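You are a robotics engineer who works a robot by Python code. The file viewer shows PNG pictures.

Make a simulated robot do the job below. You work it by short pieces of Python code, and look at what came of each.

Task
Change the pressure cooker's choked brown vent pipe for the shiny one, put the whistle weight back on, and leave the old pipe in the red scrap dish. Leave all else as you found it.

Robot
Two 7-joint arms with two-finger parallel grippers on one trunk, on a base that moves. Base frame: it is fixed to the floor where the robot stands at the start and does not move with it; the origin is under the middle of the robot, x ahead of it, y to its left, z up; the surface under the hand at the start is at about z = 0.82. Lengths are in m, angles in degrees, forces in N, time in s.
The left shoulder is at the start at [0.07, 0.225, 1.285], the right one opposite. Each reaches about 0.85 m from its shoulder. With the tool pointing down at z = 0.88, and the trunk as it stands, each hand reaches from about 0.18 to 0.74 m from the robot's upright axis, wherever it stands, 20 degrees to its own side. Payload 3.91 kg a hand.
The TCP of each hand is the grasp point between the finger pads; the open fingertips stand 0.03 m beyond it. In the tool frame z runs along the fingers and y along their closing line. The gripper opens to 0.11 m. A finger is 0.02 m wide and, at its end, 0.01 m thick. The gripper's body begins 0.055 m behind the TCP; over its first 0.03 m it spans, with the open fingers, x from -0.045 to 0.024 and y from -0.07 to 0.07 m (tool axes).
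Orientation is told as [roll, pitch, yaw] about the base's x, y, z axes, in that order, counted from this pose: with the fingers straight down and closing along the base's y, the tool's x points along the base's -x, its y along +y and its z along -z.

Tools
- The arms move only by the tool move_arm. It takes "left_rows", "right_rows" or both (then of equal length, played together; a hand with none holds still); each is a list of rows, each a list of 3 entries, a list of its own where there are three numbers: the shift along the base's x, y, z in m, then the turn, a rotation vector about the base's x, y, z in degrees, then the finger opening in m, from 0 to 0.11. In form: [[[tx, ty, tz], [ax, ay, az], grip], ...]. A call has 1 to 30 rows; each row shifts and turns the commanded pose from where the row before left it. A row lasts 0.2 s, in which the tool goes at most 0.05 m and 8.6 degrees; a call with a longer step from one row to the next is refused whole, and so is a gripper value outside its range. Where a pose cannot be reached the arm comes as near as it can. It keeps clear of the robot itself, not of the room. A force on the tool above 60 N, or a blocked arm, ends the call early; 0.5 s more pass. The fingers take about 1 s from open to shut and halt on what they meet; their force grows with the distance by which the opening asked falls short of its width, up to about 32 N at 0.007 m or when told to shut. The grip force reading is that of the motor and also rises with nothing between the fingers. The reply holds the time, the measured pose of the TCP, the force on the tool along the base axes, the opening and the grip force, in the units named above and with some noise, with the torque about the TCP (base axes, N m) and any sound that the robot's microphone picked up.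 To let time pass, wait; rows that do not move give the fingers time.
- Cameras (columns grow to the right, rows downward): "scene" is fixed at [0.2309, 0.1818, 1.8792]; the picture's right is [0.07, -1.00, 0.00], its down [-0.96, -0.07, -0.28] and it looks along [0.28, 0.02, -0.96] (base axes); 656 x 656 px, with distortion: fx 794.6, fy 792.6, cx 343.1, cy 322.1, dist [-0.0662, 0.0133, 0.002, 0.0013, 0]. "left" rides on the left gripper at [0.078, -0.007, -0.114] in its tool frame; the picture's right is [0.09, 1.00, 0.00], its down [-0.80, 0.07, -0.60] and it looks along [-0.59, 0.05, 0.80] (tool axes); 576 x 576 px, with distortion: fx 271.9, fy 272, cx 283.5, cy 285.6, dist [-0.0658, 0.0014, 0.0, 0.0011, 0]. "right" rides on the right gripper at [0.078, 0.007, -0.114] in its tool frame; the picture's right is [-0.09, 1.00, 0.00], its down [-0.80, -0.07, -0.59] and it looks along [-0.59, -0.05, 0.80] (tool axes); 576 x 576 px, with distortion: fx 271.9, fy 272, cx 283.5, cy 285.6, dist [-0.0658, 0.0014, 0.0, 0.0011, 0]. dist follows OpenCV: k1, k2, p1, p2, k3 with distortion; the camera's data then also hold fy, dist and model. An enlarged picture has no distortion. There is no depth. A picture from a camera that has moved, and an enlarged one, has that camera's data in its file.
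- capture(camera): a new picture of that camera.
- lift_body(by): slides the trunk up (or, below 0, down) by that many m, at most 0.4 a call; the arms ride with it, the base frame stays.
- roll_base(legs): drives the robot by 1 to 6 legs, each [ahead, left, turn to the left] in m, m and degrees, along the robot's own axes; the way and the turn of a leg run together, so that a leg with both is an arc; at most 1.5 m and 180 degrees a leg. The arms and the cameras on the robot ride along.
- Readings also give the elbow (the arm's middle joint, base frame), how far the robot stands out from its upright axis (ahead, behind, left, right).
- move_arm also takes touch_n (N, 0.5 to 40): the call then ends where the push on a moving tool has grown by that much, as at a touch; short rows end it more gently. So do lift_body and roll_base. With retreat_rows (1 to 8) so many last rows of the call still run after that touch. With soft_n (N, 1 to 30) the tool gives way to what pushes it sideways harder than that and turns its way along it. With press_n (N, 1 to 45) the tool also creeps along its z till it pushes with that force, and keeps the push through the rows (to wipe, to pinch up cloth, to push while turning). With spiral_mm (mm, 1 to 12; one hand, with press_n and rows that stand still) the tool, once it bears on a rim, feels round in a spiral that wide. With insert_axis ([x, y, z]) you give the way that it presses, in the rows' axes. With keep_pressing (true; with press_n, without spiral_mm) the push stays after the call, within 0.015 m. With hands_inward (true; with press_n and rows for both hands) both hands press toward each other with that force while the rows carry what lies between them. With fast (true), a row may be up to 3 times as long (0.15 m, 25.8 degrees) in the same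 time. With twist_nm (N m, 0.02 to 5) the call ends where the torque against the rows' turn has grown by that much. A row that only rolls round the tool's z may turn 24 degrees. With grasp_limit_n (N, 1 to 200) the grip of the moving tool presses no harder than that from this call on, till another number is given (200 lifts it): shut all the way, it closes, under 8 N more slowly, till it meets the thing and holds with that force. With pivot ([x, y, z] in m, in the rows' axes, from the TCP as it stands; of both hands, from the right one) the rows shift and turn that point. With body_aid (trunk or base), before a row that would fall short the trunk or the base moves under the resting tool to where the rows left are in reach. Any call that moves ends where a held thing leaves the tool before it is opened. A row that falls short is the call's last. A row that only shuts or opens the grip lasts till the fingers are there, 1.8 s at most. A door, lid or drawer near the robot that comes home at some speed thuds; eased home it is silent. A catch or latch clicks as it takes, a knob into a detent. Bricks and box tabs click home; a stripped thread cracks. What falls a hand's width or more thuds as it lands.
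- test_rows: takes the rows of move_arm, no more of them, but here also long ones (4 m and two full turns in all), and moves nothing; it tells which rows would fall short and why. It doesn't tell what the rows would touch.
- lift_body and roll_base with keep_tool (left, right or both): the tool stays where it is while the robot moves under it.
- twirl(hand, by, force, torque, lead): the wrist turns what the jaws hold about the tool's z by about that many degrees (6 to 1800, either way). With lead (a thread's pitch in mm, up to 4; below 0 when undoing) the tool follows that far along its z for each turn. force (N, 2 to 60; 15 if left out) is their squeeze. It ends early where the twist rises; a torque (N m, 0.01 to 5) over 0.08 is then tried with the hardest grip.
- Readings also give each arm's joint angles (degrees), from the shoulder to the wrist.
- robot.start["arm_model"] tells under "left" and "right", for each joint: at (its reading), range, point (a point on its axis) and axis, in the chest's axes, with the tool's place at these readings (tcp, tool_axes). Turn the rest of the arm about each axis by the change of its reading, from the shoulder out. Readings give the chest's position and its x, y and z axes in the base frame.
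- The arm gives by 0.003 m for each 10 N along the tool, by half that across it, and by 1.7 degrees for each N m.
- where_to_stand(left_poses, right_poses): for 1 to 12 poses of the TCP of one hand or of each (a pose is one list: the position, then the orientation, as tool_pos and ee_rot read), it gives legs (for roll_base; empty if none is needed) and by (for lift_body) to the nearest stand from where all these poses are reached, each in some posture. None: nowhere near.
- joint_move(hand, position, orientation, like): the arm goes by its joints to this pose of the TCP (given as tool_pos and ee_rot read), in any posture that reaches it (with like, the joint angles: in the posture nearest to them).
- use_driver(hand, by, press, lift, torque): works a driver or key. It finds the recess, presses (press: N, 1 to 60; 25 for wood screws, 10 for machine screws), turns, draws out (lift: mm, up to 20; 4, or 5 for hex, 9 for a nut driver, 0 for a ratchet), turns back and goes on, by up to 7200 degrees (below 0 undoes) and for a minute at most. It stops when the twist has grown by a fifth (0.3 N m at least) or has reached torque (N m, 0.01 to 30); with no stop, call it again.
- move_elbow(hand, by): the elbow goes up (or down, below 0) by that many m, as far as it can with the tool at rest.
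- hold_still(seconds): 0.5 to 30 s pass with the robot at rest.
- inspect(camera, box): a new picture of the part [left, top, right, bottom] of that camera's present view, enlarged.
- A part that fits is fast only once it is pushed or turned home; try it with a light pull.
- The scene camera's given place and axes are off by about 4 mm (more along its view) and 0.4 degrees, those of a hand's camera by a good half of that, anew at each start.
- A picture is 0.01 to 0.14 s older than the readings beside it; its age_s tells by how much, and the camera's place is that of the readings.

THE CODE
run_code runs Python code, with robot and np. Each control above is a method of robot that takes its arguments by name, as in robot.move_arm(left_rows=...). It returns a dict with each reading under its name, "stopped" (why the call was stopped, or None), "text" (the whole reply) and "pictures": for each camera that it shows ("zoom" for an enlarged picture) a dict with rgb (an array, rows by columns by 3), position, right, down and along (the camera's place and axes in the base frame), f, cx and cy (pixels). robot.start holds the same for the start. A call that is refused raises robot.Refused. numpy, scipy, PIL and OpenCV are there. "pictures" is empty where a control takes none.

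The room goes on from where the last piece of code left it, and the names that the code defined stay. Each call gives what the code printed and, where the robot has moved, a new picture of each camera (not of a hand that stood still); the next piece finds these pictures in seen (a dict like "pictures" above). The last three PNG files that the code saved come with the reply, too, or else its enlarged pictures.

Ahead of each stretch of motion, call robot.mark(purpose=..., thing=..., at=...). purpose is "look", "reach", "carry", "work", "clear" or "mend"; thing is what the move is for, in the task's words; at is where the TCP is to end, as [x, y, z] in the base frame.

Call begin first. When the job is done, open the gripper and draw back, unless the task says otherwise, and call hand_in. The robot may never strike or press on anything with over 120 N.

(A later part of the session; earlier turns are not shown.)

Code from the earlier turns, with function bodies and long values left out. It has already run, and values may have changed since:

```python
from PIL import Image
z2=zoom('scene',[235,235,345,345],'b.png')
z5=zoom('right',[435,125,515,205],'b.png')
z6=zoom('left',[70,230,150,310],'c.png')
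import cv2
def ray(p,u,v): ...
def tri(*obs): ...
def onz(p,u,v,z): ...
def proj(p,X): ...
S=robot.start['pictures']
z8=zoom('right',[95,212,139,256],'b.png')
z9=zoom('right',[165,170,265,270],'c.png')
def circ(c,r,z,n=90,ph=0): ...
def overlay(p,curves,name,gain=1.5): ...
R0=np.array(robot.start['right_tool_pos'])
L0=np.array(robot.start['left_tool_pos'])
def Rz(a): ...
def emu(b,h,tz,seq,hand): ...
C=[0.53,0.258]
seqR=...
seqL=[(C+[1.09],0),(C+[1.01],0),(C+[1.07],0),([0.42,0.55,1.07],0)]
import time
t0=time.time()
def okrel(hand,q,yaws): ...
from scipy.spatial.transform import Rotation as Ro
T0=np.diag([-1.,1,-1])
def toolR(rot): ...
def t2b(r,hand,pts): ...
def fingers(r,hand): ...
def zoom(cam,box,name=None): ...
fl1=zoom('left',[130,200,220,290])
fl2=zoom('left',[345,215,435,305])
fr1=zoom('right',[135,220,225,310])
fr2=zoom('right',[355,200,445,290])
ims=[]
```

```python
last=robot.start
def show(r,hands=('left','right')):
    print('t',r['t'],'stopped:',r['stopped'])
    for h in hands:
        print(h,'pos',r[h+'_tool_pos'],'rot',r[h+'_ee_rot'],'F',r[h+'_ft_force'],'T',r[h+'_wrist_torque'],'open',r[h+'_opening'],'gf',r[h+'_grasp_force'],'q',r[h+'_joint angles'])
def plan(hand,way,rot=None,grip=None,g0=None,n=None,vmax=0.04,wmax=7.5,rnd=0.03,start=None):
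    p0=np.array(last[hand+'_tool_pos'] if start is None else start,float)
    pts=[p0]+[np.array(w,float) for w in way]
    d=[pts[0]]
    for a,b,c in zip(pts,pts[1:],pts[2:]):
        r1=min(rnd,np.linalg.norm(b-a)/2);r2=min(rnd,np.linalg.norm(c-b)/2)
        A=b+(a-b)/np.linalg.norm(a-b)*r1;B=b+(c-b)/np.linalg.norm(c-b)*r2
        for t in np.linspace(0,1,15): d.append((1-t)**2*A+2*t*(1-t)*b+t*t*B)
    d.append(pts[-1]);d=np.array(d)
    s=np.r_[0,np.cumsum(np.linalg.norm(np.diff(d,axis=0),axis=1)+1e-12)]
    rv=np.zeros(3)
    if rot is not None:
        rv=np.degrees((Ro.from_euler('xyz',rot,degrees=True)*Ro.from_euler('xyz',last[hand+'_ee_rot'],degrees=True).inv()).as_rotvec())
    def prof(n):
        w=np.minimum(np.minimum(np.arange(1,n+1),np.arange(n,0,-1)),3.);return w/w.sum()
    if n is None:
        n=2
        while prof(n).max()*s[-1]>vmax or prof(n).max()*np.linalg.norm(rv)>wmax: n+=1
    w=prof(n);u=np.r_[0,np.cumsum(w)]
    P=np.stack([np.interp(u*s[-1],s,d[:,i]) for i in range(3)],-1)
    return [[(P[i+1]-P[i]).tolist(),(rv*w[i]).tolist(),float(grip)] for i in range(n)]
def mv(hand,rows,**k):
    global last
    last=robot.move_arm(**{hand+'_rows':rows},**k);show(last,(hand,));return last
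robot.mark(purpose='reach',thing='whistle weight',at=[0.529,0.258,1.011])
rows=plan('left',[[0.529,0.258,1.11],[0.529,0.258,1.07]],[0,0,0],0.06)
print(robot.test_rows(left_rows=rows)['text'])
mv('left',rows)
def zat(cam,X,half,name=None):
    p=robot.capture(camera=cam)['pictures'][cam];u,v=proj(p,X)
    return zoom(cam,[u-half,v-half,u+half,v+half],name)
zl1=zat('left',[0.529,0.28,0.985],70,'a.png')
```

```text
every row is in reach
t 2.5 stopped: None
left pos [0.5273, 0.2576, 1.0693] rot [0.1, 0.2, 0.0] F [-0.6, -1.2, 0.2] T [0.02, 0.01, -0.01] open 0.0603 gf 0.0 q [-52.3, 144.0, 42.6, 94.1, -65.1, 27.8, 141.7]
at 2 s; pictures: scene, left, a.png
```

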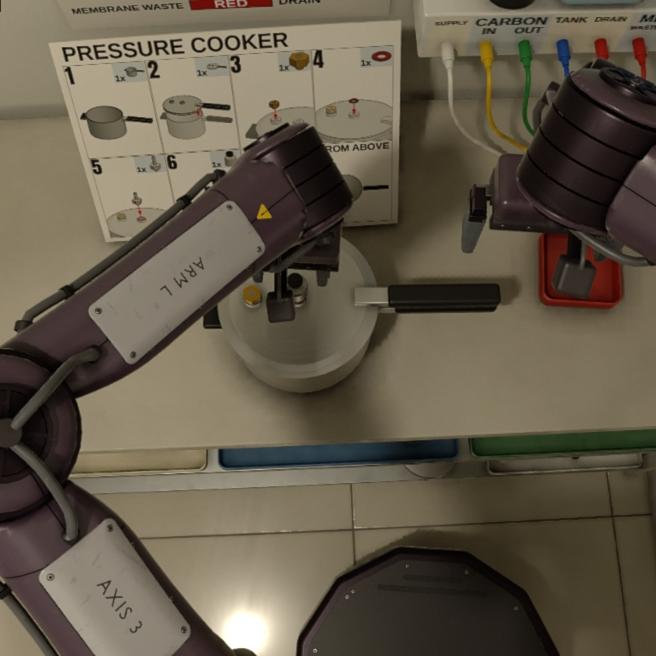

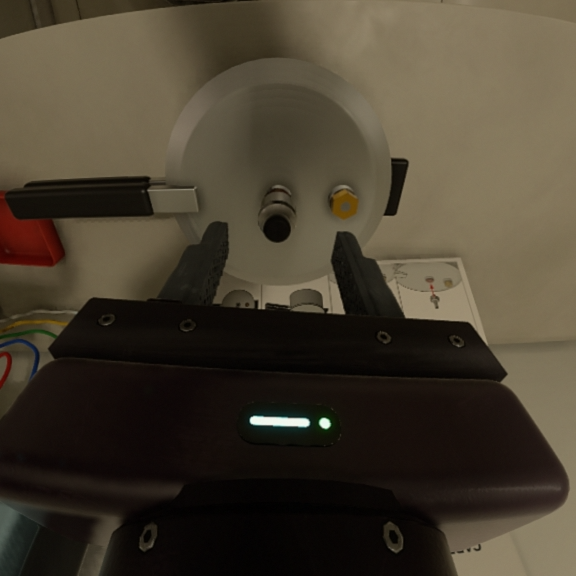

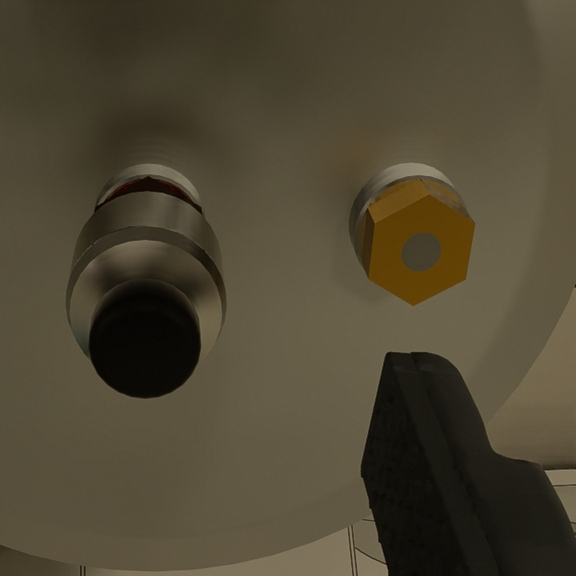

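```python
print('plug',tri((z2,99,348),(z5,462,223),(zl1,421,252)),tri((z5,462,223),(zl1,421,252)))
print('knob',tri((z5,313,320),(zl1,145,353)),tri((z2,357,267),(z5,313,320),(zl1,145,353)), tri((z6,192,372),(zl1,145,353)))
c=(0.5295,0.2597)
cs=[circ(c,.0093,1.012),circ(c,.0145,0.994),circ(c,.014,0.976),circ(c,.012,0.956),circ(c,.012,0.950)]
overlay(zl1,cs+fingers(last,'left'),'a.png',2)
zr=zoom('right',[430,110,576,290]);overlay(zr,cs+fingers(last,'left'),'b.png',2)
zs=zoom('scene',[235,225,355,345]);overlay(zs,cs+fingers(last,'left'),'c.png',2)
print(last['text'])
```

```text
plug (array([0.5238, 0.3114, 0.9713]), [0.0029, 0.001, 0.0037]) (array([0.5213, 0.3052, 0.9807]), [0.0007, 0.0007])
knob (array([0.5264, 0.2534, 1.0227]), [0.0002, 0.0002]) (array([0.5277, 0.2562, 1.0196]), [0.0031, 0.0005, 0.0027]) (array([0.5293, 0.2535, 1.0158]), [0.0002, 0.0002])
t: 2.5
left_tool_pos: [0.5273, 0.2576, 1.0693]
left_ee_rot: [0.1, 0.2, 0.0]
left_ft_force: [-0.6, -1.2, 0.2]
left_wrist_torque: [0.02, 0.01, -0.01]
left_opening: 0.0603
left_grasp_force: 0.0
left_joint angles: [-52.3, 144.0, 42.6, 94.1, -65.1, 27.8, 141.7]
left_elbow: [0.2737, 0.391, 1.4231]
right_tool_pos: [0.5135, 0.0236, 1.2323]
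right_ee_rot: [0.0, 0.1, 0.1]
right_ft_force: [-0.1, 1.0, -0.8]
right_wrist_torque: [0.0, -0.02, 0.01]
right_opening: 0.1099
right_grasp_force: 0.1
right_joint angles: [132.0, -3.4, -115.7, 67.0, -83.9, 48.9, 153.1]
right_elbow: [0.296, -0.1883, 1.4744]
left joints allow a turn about the tool's z of: [310.0, -30.0]
trunk travel left (down, up): [-0.78, 0.16]
robot x, y, heading: [0.0023, -0.002, 0.3]
stands out: [0.581, 0.265, 0.474, 0.284]
chest position: [0.0066, 0.0021, 1.2847]
chest axes: [[1.0, 0.0, -0.0045], [-0.0001, 1.0, -0.0015], [0.0045, 0.0015, 1.0]]
at 2 s; pictures: a.png, b.png, c.png
```

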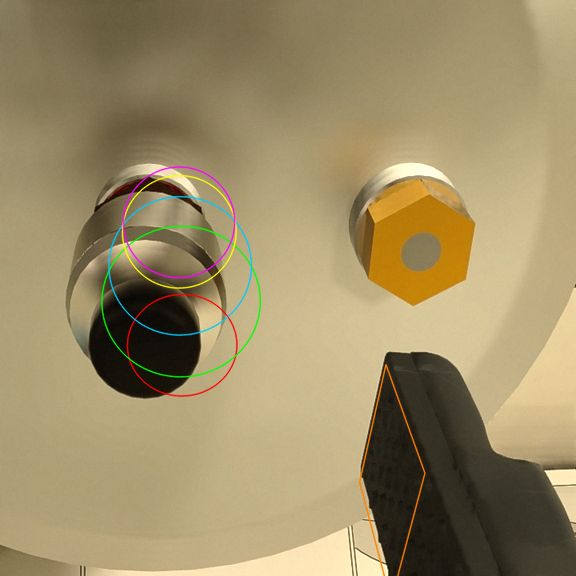

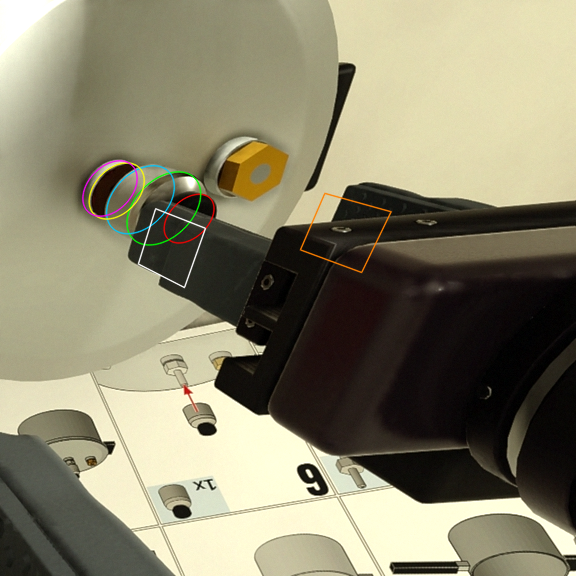

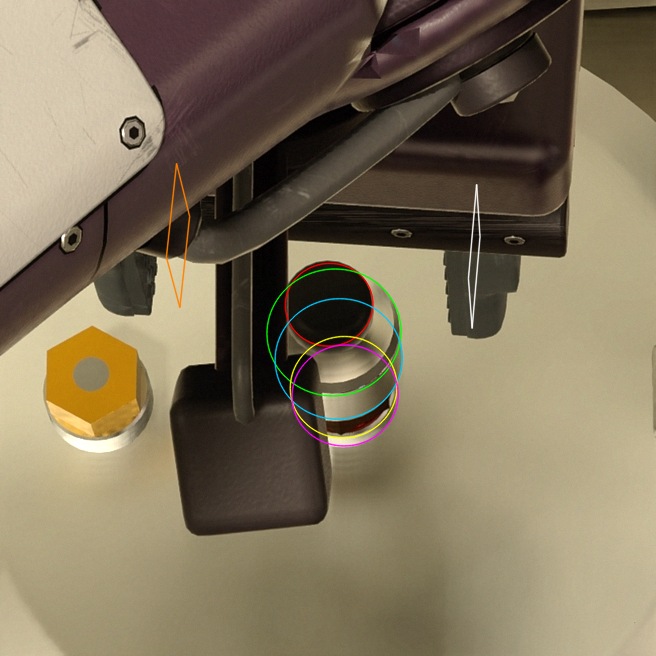

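```python
zl2=zoom('left',[140,165,230,255],'a.png')
zs2=zoom('scene',[325,245,435,355],'b.png')
zr2=zoom('right',[350,125,430,205],'c.png')
# check zoom model against full model
def chk(cam,z):
    p=robot.capture(camera=cam)['pictures'][cam]
    n=z['rgb'].shape[0];u,v=np.meshgrid(np.arange(n),np.arange(n))
    D=((u-z['cx'])/z['f'])[...,None]*z['right']+((v-z['cy'])/z['f'])[...,None]*z['down']+z['along']
    q=proj(p,p['position']+D).astype(np.float32)
    w=cv2.remap(p['rgb'],q[...,0],q[...,1],cv2.INTER_CUBIC)
    a=cv2.GaussianBlur(cv2.cvtColor(z['rgb'],cv2.COLOR_RGB2GRAY).astype(np.float32),(0,0),3);b=cv2.cvtColor(w,cv2.COLOR_RGB2GRAY).astype(np.float32)
    cc,M=cv2.findTransformECC(a,b,np.eye(2,3,dtype=np.float32),cv2.MOTION_TRANSLATION)
    print(cam,cc,M[:,2],p['position'],z['position'])
chk('left',zl2);chk('scene',zs2);chk('right',zr2);chk('right',zr)
```

```text
left 0.9704929495040041 [-3.0969 -3.5139] [0.4509 0.2504 1.1839] [0.4509 0.2504 1.1839]
scene 0.9905528424906188 [-2.2161 -2.1607] [0.2309 0.1818 1.8792] [0.2309 0.1818 1.8792]
right 0.977746262190542 [-3.5397 -3.1117] [0.4372 0.0315 1.3476] [0.4372 0.0315 1.3476]
right 0.8840598197196177 [-2.4649 -1.3591] [0.4372 0.0315 1.3476] [0.4372 0.0315 1.3476]
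at 2 s; pictures: a.png, b.png, c.png
```

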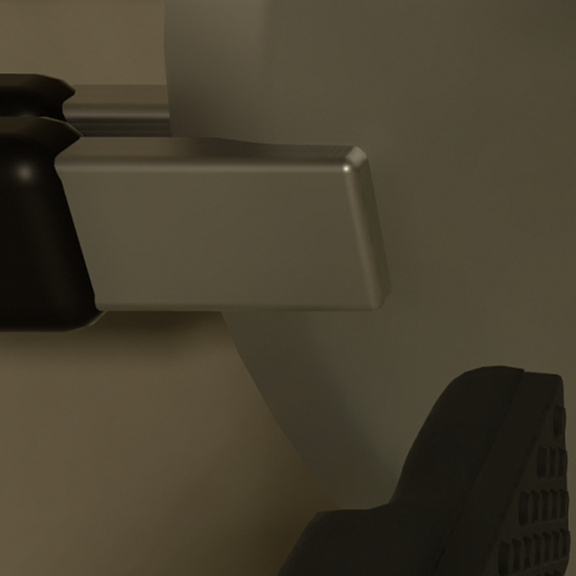

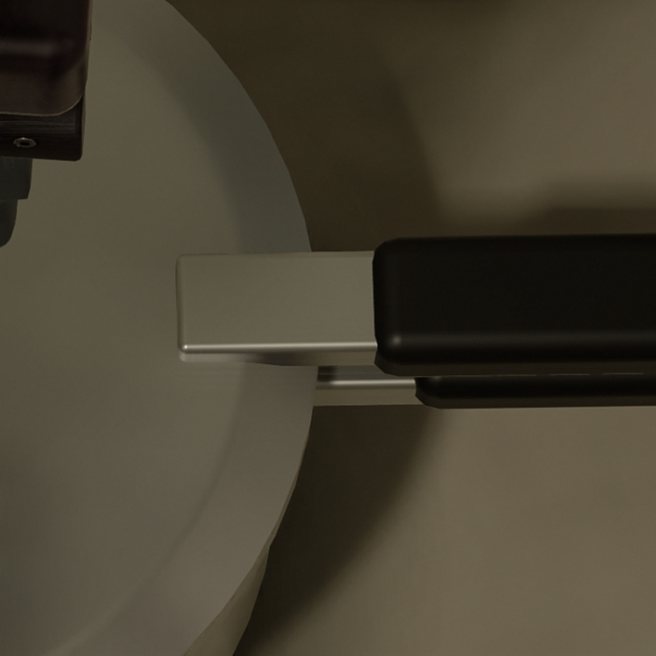

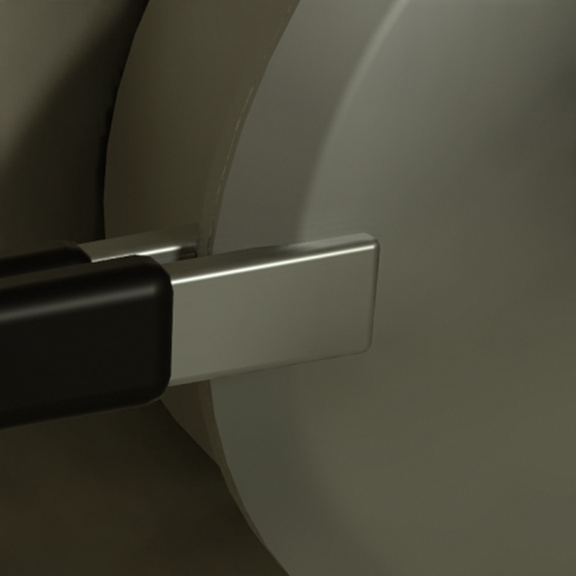

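```python
from scipy.optimize import least_squares
def corr(p,e):
    M=np.stack([p['right'],p['down'],p['along']],1)
    q=dict(p);q['position']=np.array(p['position'])+M@e[:3]
    M2=M@Ro.from_rotvec(e[3:]).as_matrix()
    q['right'],q['down'],q['along']=M2.T
    return q
rL1=last;r0=robot.start
OBS=[('plug','scene',z2,99,348),('plug','right',z5,462,223),('plug','left',zl1,421,252),
('b1','left',zl2,349,165),('b1','scene',zs2,182,349),('b1','right',zr2,376,245),
('b2','left',zl2,378,306),('b2','scene',zs2,180,257),('b2','right',zr2,369,348),
('knob','scene',z2,357,267),('knob','right',z5,315,320),('knob','left',zl1,145,353),
('pc1','scene',z2,98,401),('pc1','right',z5,479,161),('pc1','left',zl1,428,194),
('pc2','scene',z2,101,296),('pc2','right',z5,445,282),('pc2','left',zl1,414,305),
('pc3','scene',z2,148,375),('pc3','right',z5,418,202),('pc3','left',zl1,373,224)]
# finger corners: (reading, hand, side, front?, cam, pic, u, v)
FO=[(r0,'left',-1,1,'left',fl1,348,133),(r0,'left',-1,0,'left',fl1,374,323),(r0,'left',1,1,'left',fl2,791-576,135),(r0,'left',1,0,'left',fl2,733-576,315),
(r0,'right',-1,1,'right',fr1,330,101),(r0,'right',-1,0,'right',fr1,390,280),(r0,'right',1,1,'right',fr2,758-576,129),(r0,'right',1,0,'right',fr2,732-576,322),
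(rL1,'left',-1,1,'left',zl2,563,373),(rL1,'left',1,1,'left',zl1,387,351),(rL1,'left',1,0,'left',zl1,360,473)]
for r,h,s,f,cam,p,u,v in FO:
    o,d=ray(p,u,v);Rt=toolR(r[h+'_ee_rot']);o=Rt.T@(o-r[h+'_tool_pos']);d=Rt.T@d
    print(h,r[h+'_opening'],s,f,o+d*(0.03-o[2])/d[2],o)
for n in ['plug','b1','b2']:
    print(n,[(cam,onz(p,u,v,0.97 if n=='plug' else 0.958)) for m,cam,p,u,v in OBS if m==n])
```

```text
left 0.11 -1 1 [ 0.0122 -0.057   0.03  ] [ 0.0771 -0.0061 -0.115 ]
left 0.11 -1 0 [-0.0077 -0.057   0.03  ] [ 0.0771 -0.0061 -0.115 ]
left 0.11 1 1 [0.0124 0.0565 0.03  ] [ 0.0771 -0.0061 -0.115 ]
left 0.11 1 0 [-0.0077  0.0566  0.03  ] [ 0.0771 -0.0061 -0.115 ]
right 0.1099 -1 1 [ 0.012  -0.0561  0.03  ] [ 0.0765  0.0081 -0.1153]
right 0.1099 -1 0 [-0.008  -0.0561  0.03  ] [ 0.0765  0.0081 -0.1153]
right 0.1099 1 1 [0.0118 0.0588 0.03  ] [ 0.0765  0.0081 -0.1153]
right 0.1099 1 0 [-0.0084  0.0589  0.03  ] [ 0.0765  0.0081 -0.1153]
left 0.0603 -1 1 [ 0.0121 -0.0327  0.03  ] [ 0.0768 -0.007  -0.1143]
left 0.0603 1 1 [0.012 0.03  0.03 ] [ 0.0768 -0.007  -0.1143]
left 0.0603 1 0 [-0.0084  0.03    0.03  ] [ 0.0768 -0.007  -0.1143]
plug [('scene', array([0.5239, 0.3144, 0.97  ])), ('right', array([0.5245, 0.3135, 0.97  ])), ('left', array([0.5243, 0.3079, 0.97  ]))]
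b1 [('left', array([0.5239, 0.1829, 0.958 ])), ('scene', array([0.524 , 0.1884, 0.958 ])), ('right', array([0.5245, 0.1848, 0.958 ]))]
b2 [('left', array([0.5434, 0.1849, 0.958 ])), ('scene', array([0.5438, 0.1902, 0.958 ])), ('right', array([0.544 , 0.1868, 0.958 ]))]
at 2 s; pictures: none, as the robot has not moved
```

```python
c=(0.5293,0.2535)
cs=[circ(c,.0093,1.014),circ(c,.0145,0.996),circ(c,.014,0.978),circ(c,.0115,0.958),circ(c,.0115,0.952)]
overlay(zl1,cs,'a.png',2)
p=np.array(last['left_tool_pos'])
tg=np.array([p[0]+0.003,p[1]-0.0027,1.012])
robot.mark(purpose='reach',thing='whistle weight',at=tg.tolist())
mv('left',plan('left',[tg+[0,0,0.035],tg],None,0.046,vmax=0.02))
zl3=zat('left',[0.529,0.2535,0.99],55,'b.png')
```

```text
t 4.3 stopped: None
left pos [0.5304, 0.2555, 1.0142] rot [0.1, 0.2, 0.0] F [0.6, 0.8, 0.1] T [-0.01, 0.0, 0.02] open 0.0461 gf 0.1 q [-59.2, 144.8, 41.6, 92.8, -59.5, 23.2, 143.2]
at 4 s; pictures: scene, left, a.png, b.png
```

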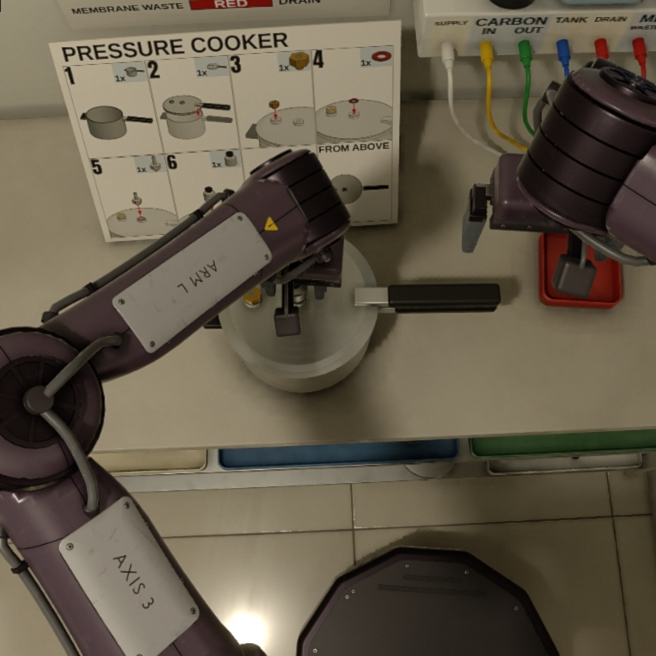

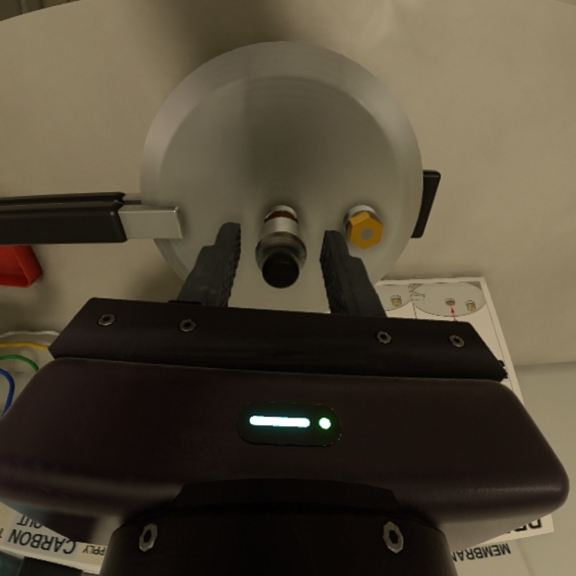

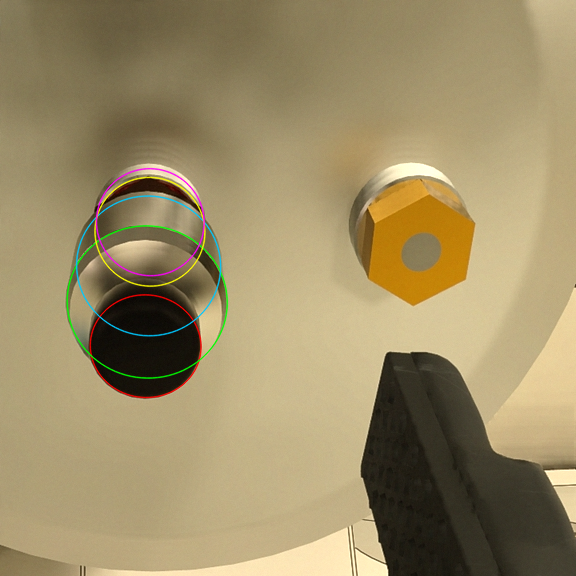

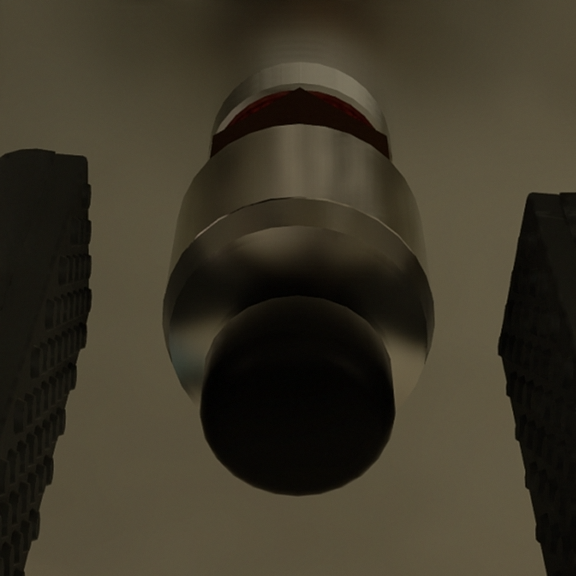

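```python
zl4=zat('left',[0.5243,0.3079,0.97],25,'b.png')
overlay(zl3,cs,'a.png',2.5)
print(zl3['position'],zl4['position'])
zt=zl3['position'][2]-0.1443
for uv in [(87,155),(88,330),(528,193),(498,347)]: print(onz(zl3,*uv,zt))
print(onz(zl3,163,322,0.996),onz(zl3,435,322,0.996))
print(robot.capture(camera='left')['text'])
```

```text
[0.4543 0.2489 1.1275] [0.4543 0.2489 1.1275]
[0.5183 0.2304 0.9832]
[0.5402 0.2304 0.9832]
[0.5186 0.2789 0.9832]
[0.5384 0.2789 0.9832]
[0.5309 0.24   0.996 ] [0.5285 0.269  0.996 ]
taken
at 4 s; pictures: b.png, a.png
```

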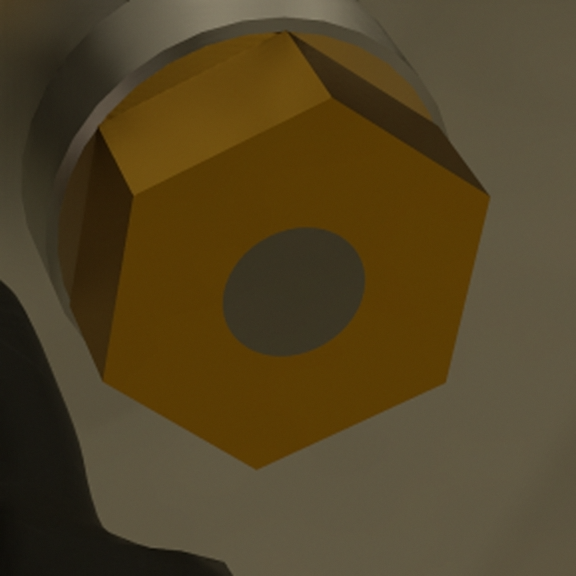

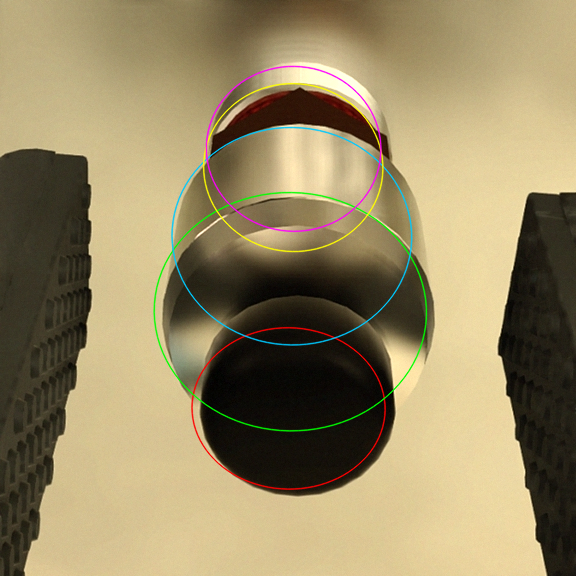

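```python
Z=[0,0,0]
robot.mark(purpose='reach',thing='whistle weight',at=list(last['left_tool_pos']))
rg=mv('left',[[Z,Z,0.0]],grasp_limit_n=16)
pg=robot.capture(camera='left')['pictures']['left'];zg=zoom('left',[225,190,335,300])
print(pg['position'])
if 0.024<rg['left_opening']<0.032:
    robot.mark(purpose='work',thing='whistle weight',at=(np.array(last['left_tool_pos'])+[0,0,0.04]).tolist())
    mv('left',[[[0,0,0.005],Z,0.0]]*8,touch_n=9)
    zup=zoom('left',[225,180,345,300],'a.png');zoom('right',[435,115,535,215],'b.png')
    print(last['text'])
```

```text
t 5.7 stopped: None
left pos [0.5302, 0.2551, 1.0142] rot [-0.2, 0.1, 0.0] F [-0.1, -0.3, 0.3] T [0.03, 0.02, 0.0] open 0.0286 gf 15.4 q [-59.2, 144.6, 41.6, 93.0, -59.4, 23.1, 143.3]
[0.4536 0.249  1.1284]
t 7.7 stopped: None
left pos [0.5308, 0.2553, 1.0541] rot [-0.2, 0.1, -0.1] F [0.0, -0.3, -1.6] T [0.0, 0.01, 0.01] open 0.0286 gf 15.5 q [-54.3, 144.5, 42.2, 93.6, -63.0, 26.7, 142.4]
t: 7.7
left_tool_pos: [0.5308, 0.2553, 1.0541]
left_ee_rot: [-0.2, 0.1, -0.1]
left_ft_force: [0.0, -0.3, -1.6]
left_wrist_torque: [0.0, 0.01, 0.01]
left_opening: 0.0286
left_grasp_force: 15.5
left_joint angles: [-54.3, 144.5, 42.2, 93.6, -63.0, 26.7, 142.4]
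left_elbow: [0.2827, 0.3887, 1.4213]
right_tool_pos: [0.5137, 0.0235, 1.2321]
right_ee_rot: [0.0, 0.1, 0.1]
right_ft_force: [-0.5, -0.1, 0.0]
right_wrist_torque: [0.0, 0.01, -0.01]
right_opening: 0.1099
right_grasp_force: 0.1
right_joint angles: [132.0, -3.4, -115.8, 67.0, -83.9, 48.9, 153.1]
right_elbow: [0.2984, -0.1914, 1.4775]
left joints allow a turn about the tool's z of: [310.0, -30.0]
trunk travel left (down, up): [-0.78, 0.16]
robot x, y, heading: [0.0023, -0.002, 0.3]
stands out: [0.583, 0.265, 0.471, 0.284]
chest position: [0.0067, 0.002, 1.2847]
chest axes: [[1.0, 0.0, -0.0046], [0.0, 1.0, -0.0014], [0.0046, 0.0014, 1.0]]
at 8 s; pictures: scene, left, a.png, b.png
```

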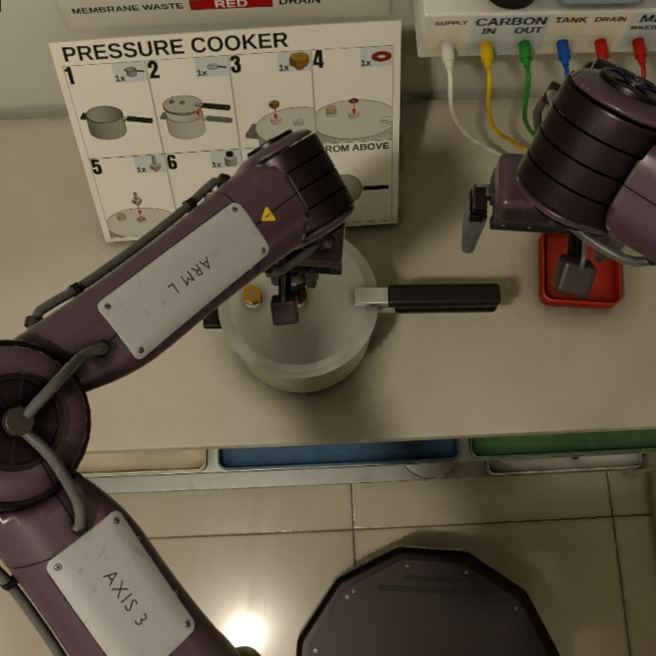

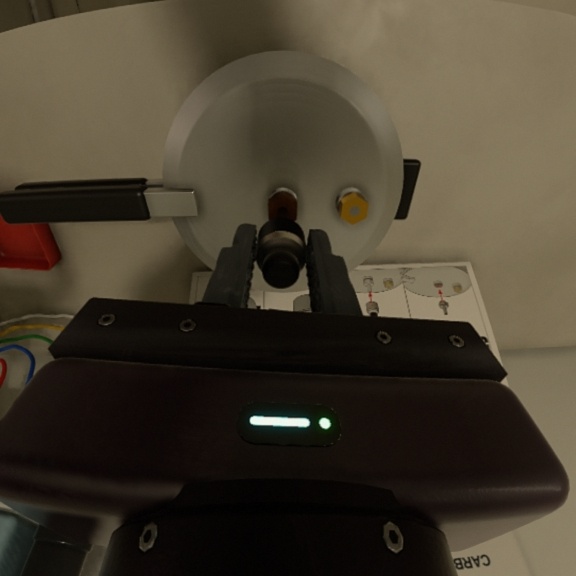

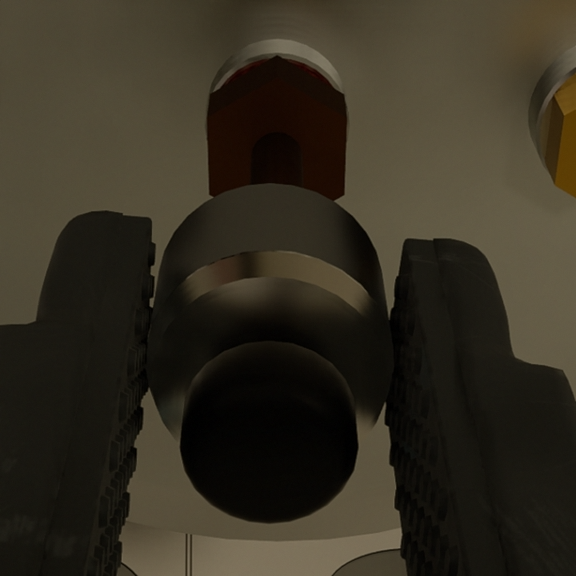

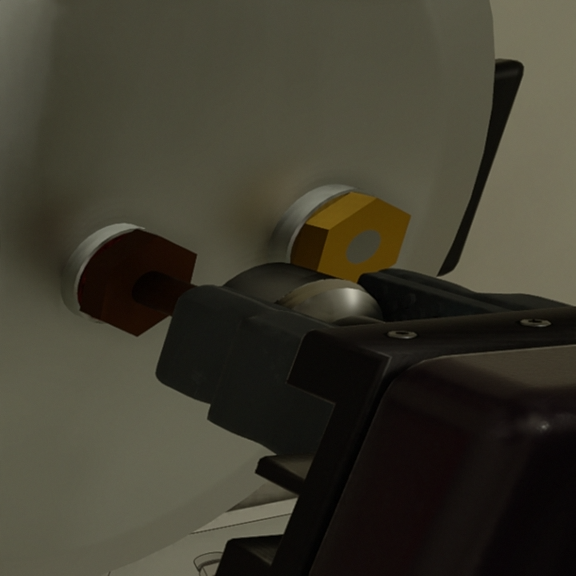

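```python
C=[0.5295,0.2545]
seqR=[(C+[1.06],64),(C+[0.99],64),(C+[0.99],154),(C+[0.99],184),(C+[0.99],64),(C+[1.05],64),([0.60,-0.11,1.03],30),([0.61,-0.12,0.865],20),([0.61,-0.12,0.93],20),([0.647,-0.344,0.93],35),([0.647,-0.344,0.862],35),([0.647,-0.344,0.93],35),([0.58,-0.1,1.05],60),(C+[1.05],124),(C+[0.99],124),(C+[0.99],4)]
for b,h in [((0.055,0.057),20),((0.05,0.085),17),((0.06,0.04),22)]:
    print(b,h,emu(b,h,0,seqR,'right'))
print(tri((S['scene'],525,69),(S['left'],6,408)))
for uv in [(95,165),(405,132),(465,425),(185,450)]: print(onz(z9,*uv,0.84))
```

```text
(0.055, 0.057) 20 every row is in reach
(0.05, 0.085) 17 every row is in reach
(0.06, 0.04) 22 every row is in reach
(array([0.8062, 0.0045, 1.0544]), [0.0002, 0.0002])
[ 0.5869 -0.1798  0.84  ]
[ 0.5853 -0.0741  0.84  ]
[ 0.6938 -0.0729  0.84  ]
[ 0.695 -0.18   0.84 ]
at 8 s; pictures: scene
```

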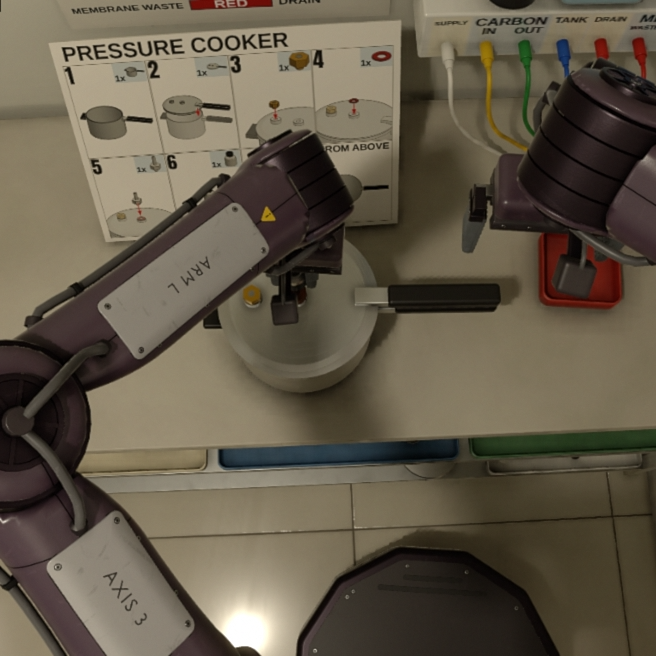

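```python
rLup=last
robot.mark(purpose='reach',thing='choked brown vent pipe',at=[0.5295,0.2545,0.991])
last=robot.roll_base(legs=[[0.064,0.047,20]]);print(last['text'])
rR1=last
zs3=zoom('scene',[235,235,345,345],'a.png')
zr3=zat('right',[0.529,0.27,0.97],40,'b.png')
```

```text
t: 9.6
left_tool_pos: [0.4671, 0.4793, 1.053]
left_ee_rot: [-0.1, 0.0, 20.0]
left_ft_force: [-0.3, -0.1, -0.4]
left_wrist_torque: [-0.03, 0.03, 0.01]
left_opening: 0.0286
left_grasp_force: 15.1
left_joint angles: [-54.3, 144.5, 42.2, 93.7, -63.1, 26.6, 142.5]
left_elbow: [0.1887, 0.5175, 1.418]
right_tool_pos: [0.53, 0.2558, 1.232]
right_ee_rot: [-0.2, 0.1, 20.0]
right_ft_force: [-0.6, 0.5, 0.3]
right_wrist_torque: [-0.02, -0.02, 0.01]
right_opening: 0.1099
right_grasp_force: 0.2
right_joint angles: [132.0, -3.5, -115.8, 66.9, -83.9, 48.9, 153.1]
right_elbow: [0.4025, -0.019, 1.4781]
trunk travel left (down, up): [-0.78, 0.16]
robot x, y, heading: [0.0539, 0.0603, 19.8]
stands out: [0.584, 0.265, 0.473, 0.282]
chest position: [0.0599, 0.0633, 1.2843]
chest axes: [[0.9397, 0.342, -0.0051], [-0.342, 0.9397, -0.0026], [0.004, 0.0042, 1.0]]
at 10 s; pictures: scene, right, left, a.png, b.png
```

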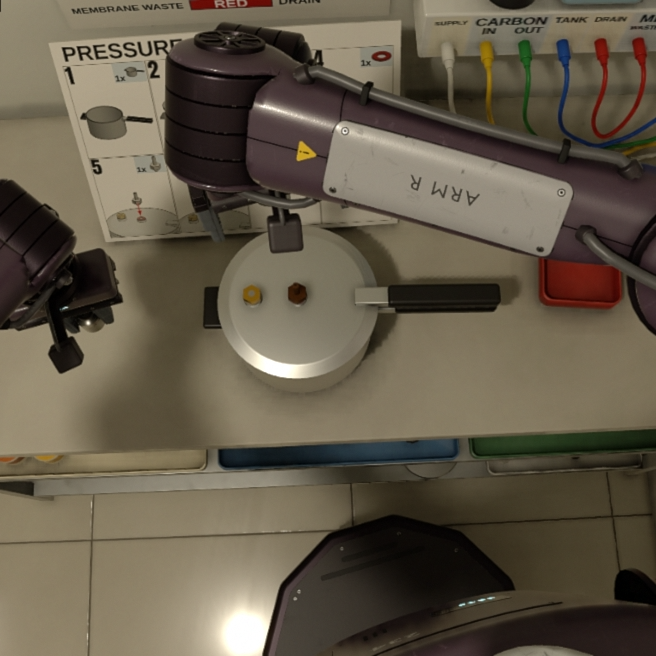

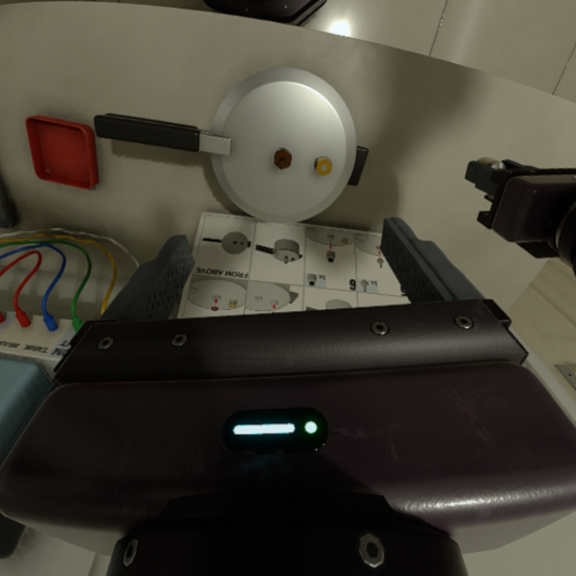

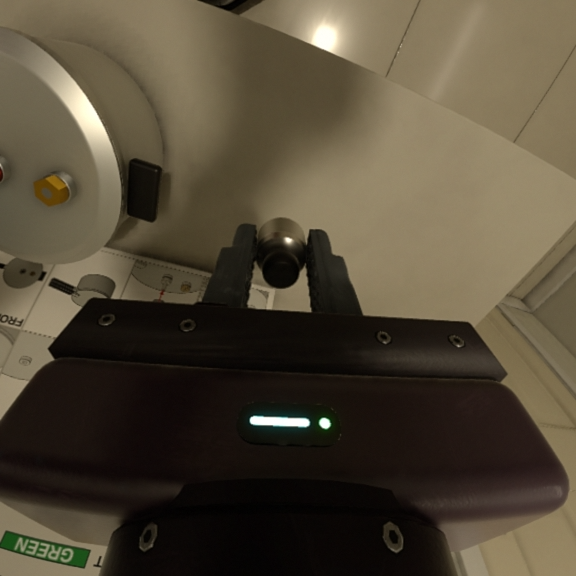

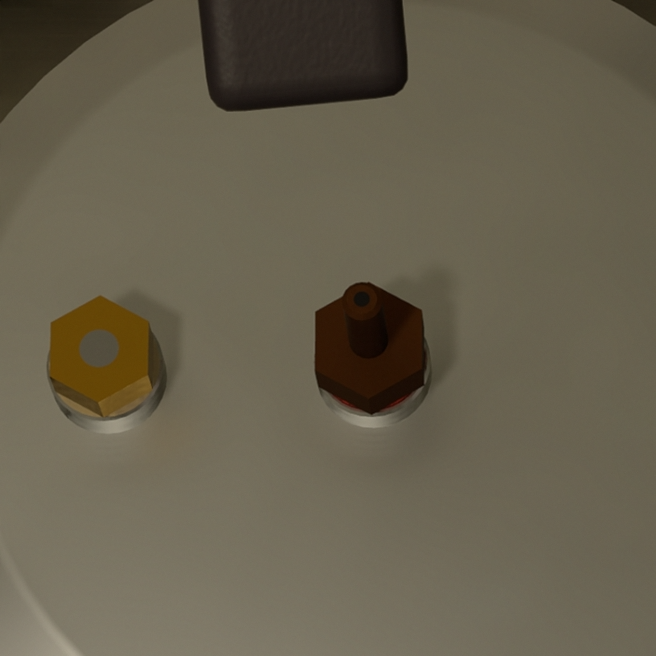

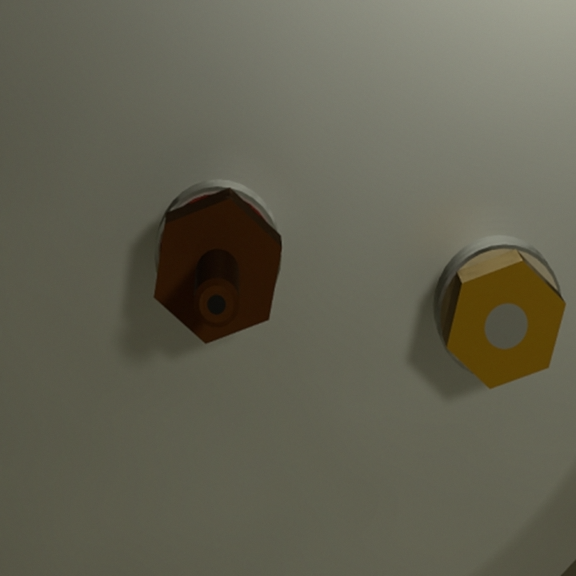

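```python
def hexfit(p,uvs,z):
    P=np.array([onz(p,u,v,z)[:2] for u,v in uvs])
    def res(x):
        a=np.arctan2(P[:,1]-x[1],P[:,0]-x[0]);k=np.round((a-x[3])/(np.pi/3));b=x[3]+k*np.pi/3
        return (P-np.c_[x[0]+x[2]*np.cos(b),x[1]+x[2]*np.sin(b)]).ravel()
    A=np.c_[2*P,np.ones(len(P))];s=np.linalg.lstsq(A,(P**2).sum(1),rcond=None)[0]
    a0=np.arctan2(P[0,1]-s[1],P[0,0]-s[0])
    f=least_squares(res,[s[0],s[1],0.012,a0],x_scale=[1e-3,1e-3,1e-3,0.1]);x=f.x
    return dict(c=x[:2].round(4),af=round(x[2]*3**.5,4),ang=round(np.degrees(x[3])%60,1),err=round(np.abs(f.fun).max(),5))
print(hexfit(zs3,[(369,282),(422,309),(423,367),(370,399),(316,371),(315,311)],0.970))
print(hexfit(zr3,[(229,198),(281,243),(269,320),(205,343),(154,296),(165,223)],0.970))
print('plug',onz(zr3,506,326,0.97),'tip',tri((zs3,361,299),(zr3,216,304)))
print('new',hexfit(z8,[(191,248),(257,234),(327,286),(329,349),(263,362)],0.843))
rows=plan('right',[[0.5298,0.255,1.04]],[0,0,65],0.036)
print(robot.test_rows(right_rows=rows+[[[0,0,-0.05],Z,0.036],[Z,[0,0,120],0.036],[Z,[0,0,60],0.036],[Z,[0,0,60],0.036]])['text'])
mv('right',rows);rR2=last
zr4=zoom('right',[225,165,365,305],'a.png')
```

```text
{'c': array([0.5297, 0.2599]), 'af': np.float64(0.0218), 'ang': np.float64(5.9), 'err': np.float64(0.00019)}
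{'c': array([0.5292, 0.2558]), 'af': np.float64(0.022), 'ang': np.float64(5.0), 'err': np.float64(0.00043)}
plug [0.5242 0.3112 0.97  ] tip (array([0.5265, 0.2572, 1.0065]), [0.002, 0.002])
new {'c': array([ 0.646 , -0.3426]), 'af': np.float64(0.0218), 'ang': np.float64(36.2), 'err': np.float64(7e-05)}
every row is in reach
t 12.4 stopped: None
right pos [0.5296, 0.2537, 1.0406] rot [0.1, 0.2, 65.2] F [-0.5, 0.3, -0.6] T [0.01, 0.06, -0.03] open 0.0363 gf 0.0 q [117.2, -0.9, -125.1, 81.1, -58.7, 32.1, 127.4]
at 12 s; pictures: scene, right, a.png
```

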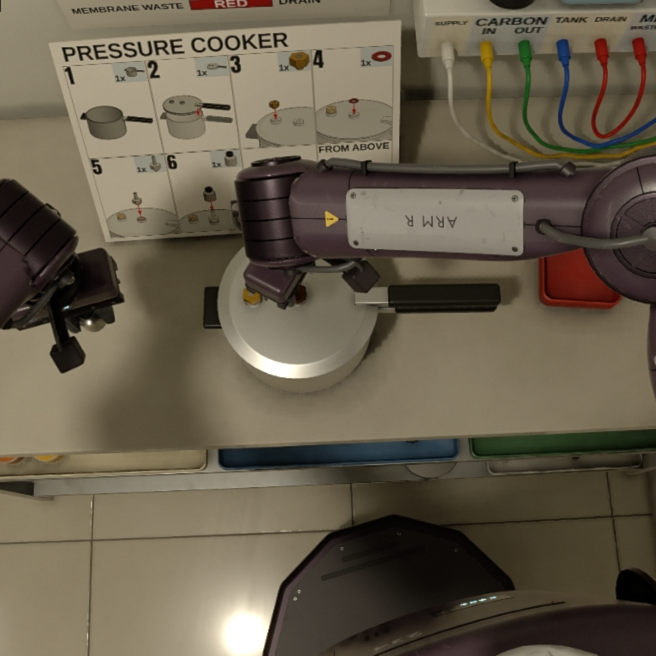

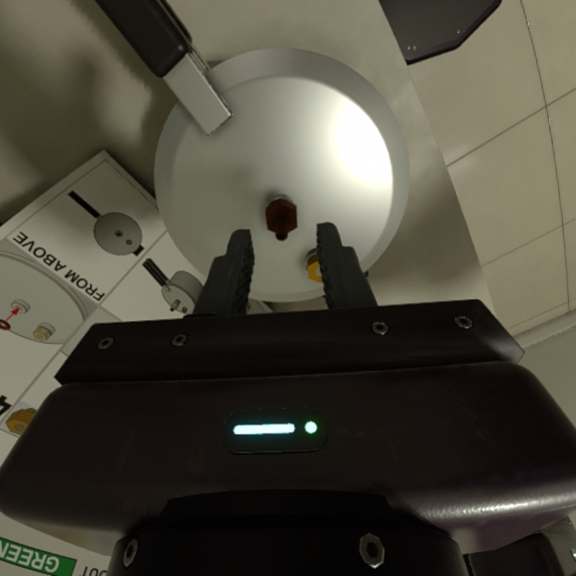

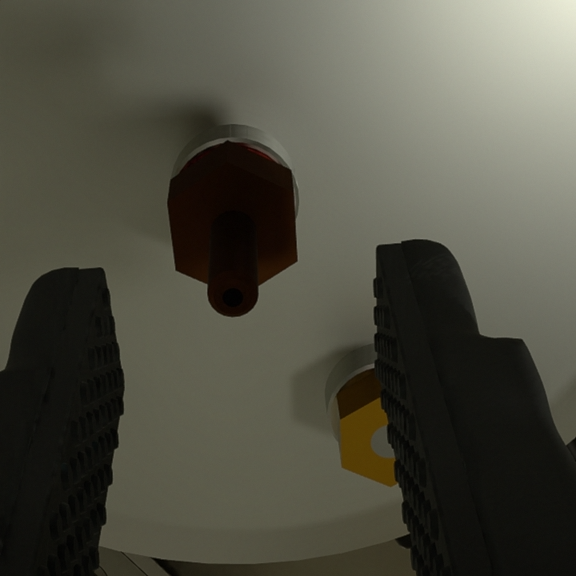

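```python
def bright(p,name,g=0.55,scale=1):
    im=(255*(p['rgb']/255.)**g).astype(np.uint8)
    if scale!=1: im=cv2.resize(im,None,fx=scale,fy=scale,interpolation=cv2.INTER_CUBIC)
    Image.fromarray(im).save(name)
zr5=zoom('right',[252,186,312,246]);bright(zr5,'a.png',0.5)
zr6=zoom('right',[185,85,245,145]);bright(zr6,'b.png',0.8)
zl5=zoom('left',[0,145,80,225]);bright(zl5,'c.png',0.6)
print(zr5['position'],zr4['position'])
```

```text
[0.4913 0.1867 1.1572] [0.4913 0.1867 1.1572]
at 12 s; pictures: a.png, b.png, c.png
```

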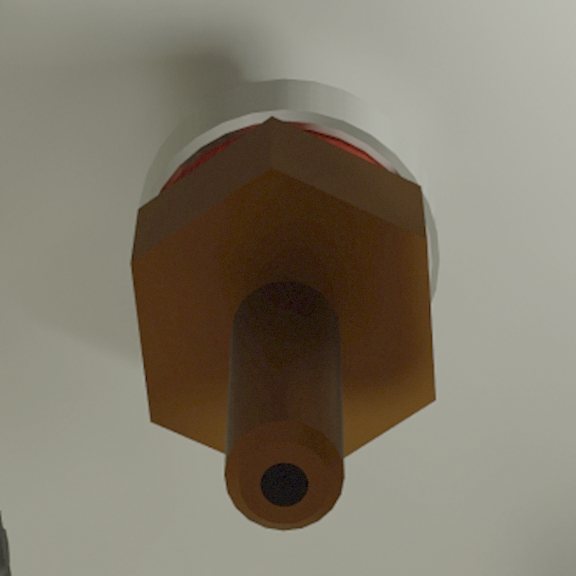

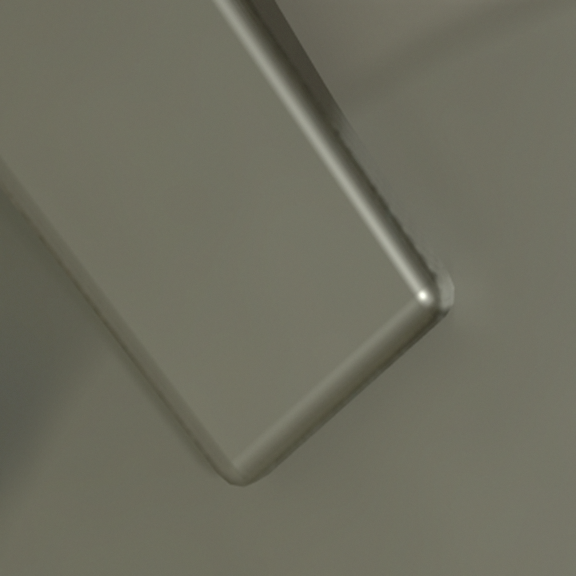

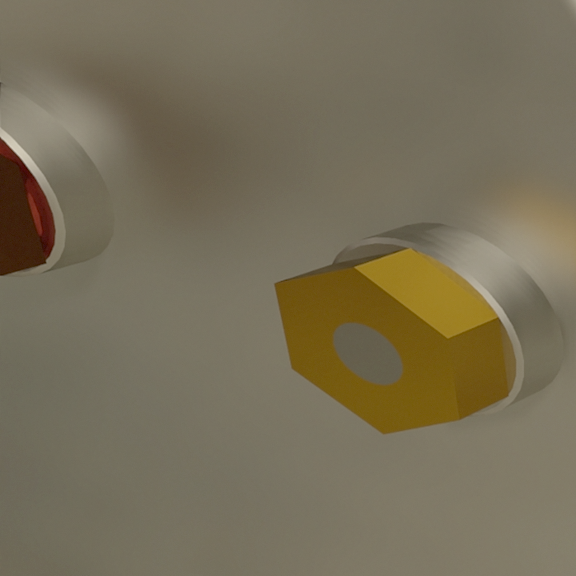

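```python
top=[(272,168),(427,240),(436,400),(150,421),(131,263)];bot=[(272,117),(421,186),(138,208)]
for z in [0.966,0.968,0.970,0.972,0.974]: print(z,hexfit(zr5,top,z))
for z in [0.956,0.958,0.960,0.962]: print(z,[onz(zr5,*b,z)[:2]-onz(zr5,*t,0.97)[:2] for b,t in zip(bot,[top[0],top[1],top[4]])])
for z in [0.992,0.996,1.0]: print(z,onz(zr5,284,484,z))
def intool(r,h,p):
    Rt=toolR(r[h+'_ee_rot']);q=dict(p)
    q['position']=Rt.T@(p['position']-np.array(r[h+'_tool_pos']))
    for k in('right','down','along'): q[k]=Rt.T@p[k]
    return q
for r,p in[(r0,z5),(rL1,zr2),(rR1,zr3),(rR2,zr5)]:
    q=intool(r,'right',p);print(q['position'],q['right'],q['down'],q['along'])
q=intool(rR2,'right',zr4)
for uv in [(104,267),(124,410),(376,245),(376,385)]: print(onz(q,*uv,0.03))
print('plug L',tri((zl5,368,353),(zl1,421,252),(zl4,294,291)))
print('hex R',tri((zr5,427,240),(zr3,229,198)),tri((zr5,436,400),(zr3,281,243)))
print('plug R',tri((z5,462,223),(zr3,506,326)))
```

```text
0.966 {'c': array([0.5318, 0.2558]), 'af': np.float64(0.0228), 'ang': np.float64(4.5), 'err': np.float64(6e-05)}
0.968 {'c': array([0.5314, 0.2551]), 'af': np.float64(0.0226), 'ang': np.float64(4.5), 'err': np.float64(6e-05)}
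0.97 {'c': array([0.531 , 0.2544]), 'af': np.float64(0.0224), 'ang': np.float64(4.5), 'err': np.float64(6e-05)}
0.972 {'c': array([0.5306, 0.2537]), 'af': np.float64(0.0221), 'ang': np.float64(4.5), 'err': np.float64(6e-05)}
0.974 {'c': array([0.5301, 0.2529]), 'af': np.float64(0.0219), 'ang': np.float64(4.5), 'err': np.float64(6e-05)}
0.956 [array([0.0005, 0.0007]), array([0.0003, 0.0008]), array([0.0006, 0.0007])]
0.958 [array([0.0002, 0.0001]), array([0.    , 0.0002]), array([0.0001, 0.0001])]
0.96 [array([-0.0002, -0.0004]), array([-0.0002, -0.0005]), array([-0.0004, -0.0005])]
0.962 [array([-0.0005, -0.001 ]), array([-0.0005, -0.0012]), array([-0.0008, -0.001 ])]
0.992 [0.5321 0.2561 0.992 ]
0.996 [0.5311 0.2544 0.996 ]
1.0 [0.5301 0.2527 1.    ]
[ 0.0765  0.0081 -0.1153] [-0.0903  0.9958  0.0039] [-0.8012 -0.0703 -0.5942] [-0.5916 -0.0568  0.8043]
[ 0.0765  0.008  -0.1152] [-0.0899  0.9959  0.0031] [-0.8004 -0.0704 -0.5952] [-0.5926 -0.056   0.8036]
[ 0.0757  0.0085 -0.1153] [-0.0875  0.9962 -0.0007] [-0.8011 -0.0708 -0.5943] [-0.592  -0.0514  0.8044]
[ 0.0773  0.0069 -0.1163] [-0.0903  0.9959 -0.0024] [-0.8006 -0.074  -0.5945] [-0.5922 -0.0517  0.8041]
[ 0.0122 -0.0183  0.03  ]
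[-0.0119 -0.0192  0.03  ]
[0.012  0.0206 0.03  ]
[-0.011   0.0202  0.03  ]
plug L (array([0.5246, 0.3083, 0.9703]), [0.0008, 0.0007, 0.0004])
hex R (array([0.5181, 0.255 , 0.9651]), [0.0007, 0.0007]) (array([0.5231, 0.2662, 0.967 ]), [0.0011, 0.0011])
plug R (array([0.5235, 0.3103, 0.9743]), [0.0, 0.0])
at 12 s; pictures: none, as the robot has not moved
```

```python
def M_(p): return np.stack([p['right'],p['down'],p['along']],1)
q0=intool(r0,'right',fr1)
FcR=M_(q0).T@((np.array([0.0018,0.00135,0.03])-q0['position'])/1.03)
F=zr5['position']+M_(zr5)@FcR
H=np.array([0.5303,0.2533,0.9731]);print(F,H-F)
d=H-F+[0,0,-0.009]
tg=np.array(last['right_tool_pos'])+d;print(tg)
robot.mark(purpose='reach',thing='choked brown vent pipe',at=tg.tolist())
mv('right',plan('right',[tg],[0,0,64.7],0.033,vmax=0.015));rR3=last
zr7=zoom('right',[240,195,330,285]);bright(zr7,'a.png',0.5,2)
```

```text
[0.5265 0.2499 1.0159] [ 0.0038  0.0034 -0.0428]
[0.5334 0.2571 0.9888]
t 14.1 stopped: None
right pos [0.5325, 0.2565, 0.9898] rot [0.1, -0.2, 64.6] F [0.2, 0.3, -0.9] T [0.07, 0.03, -0.03] open 0.033 gf 0.0 q [111.2, -2.7, -127.9, 78.6, -54.9, 27.7, 128.3]
at 14 s; pictures: scene, right, a.png
```

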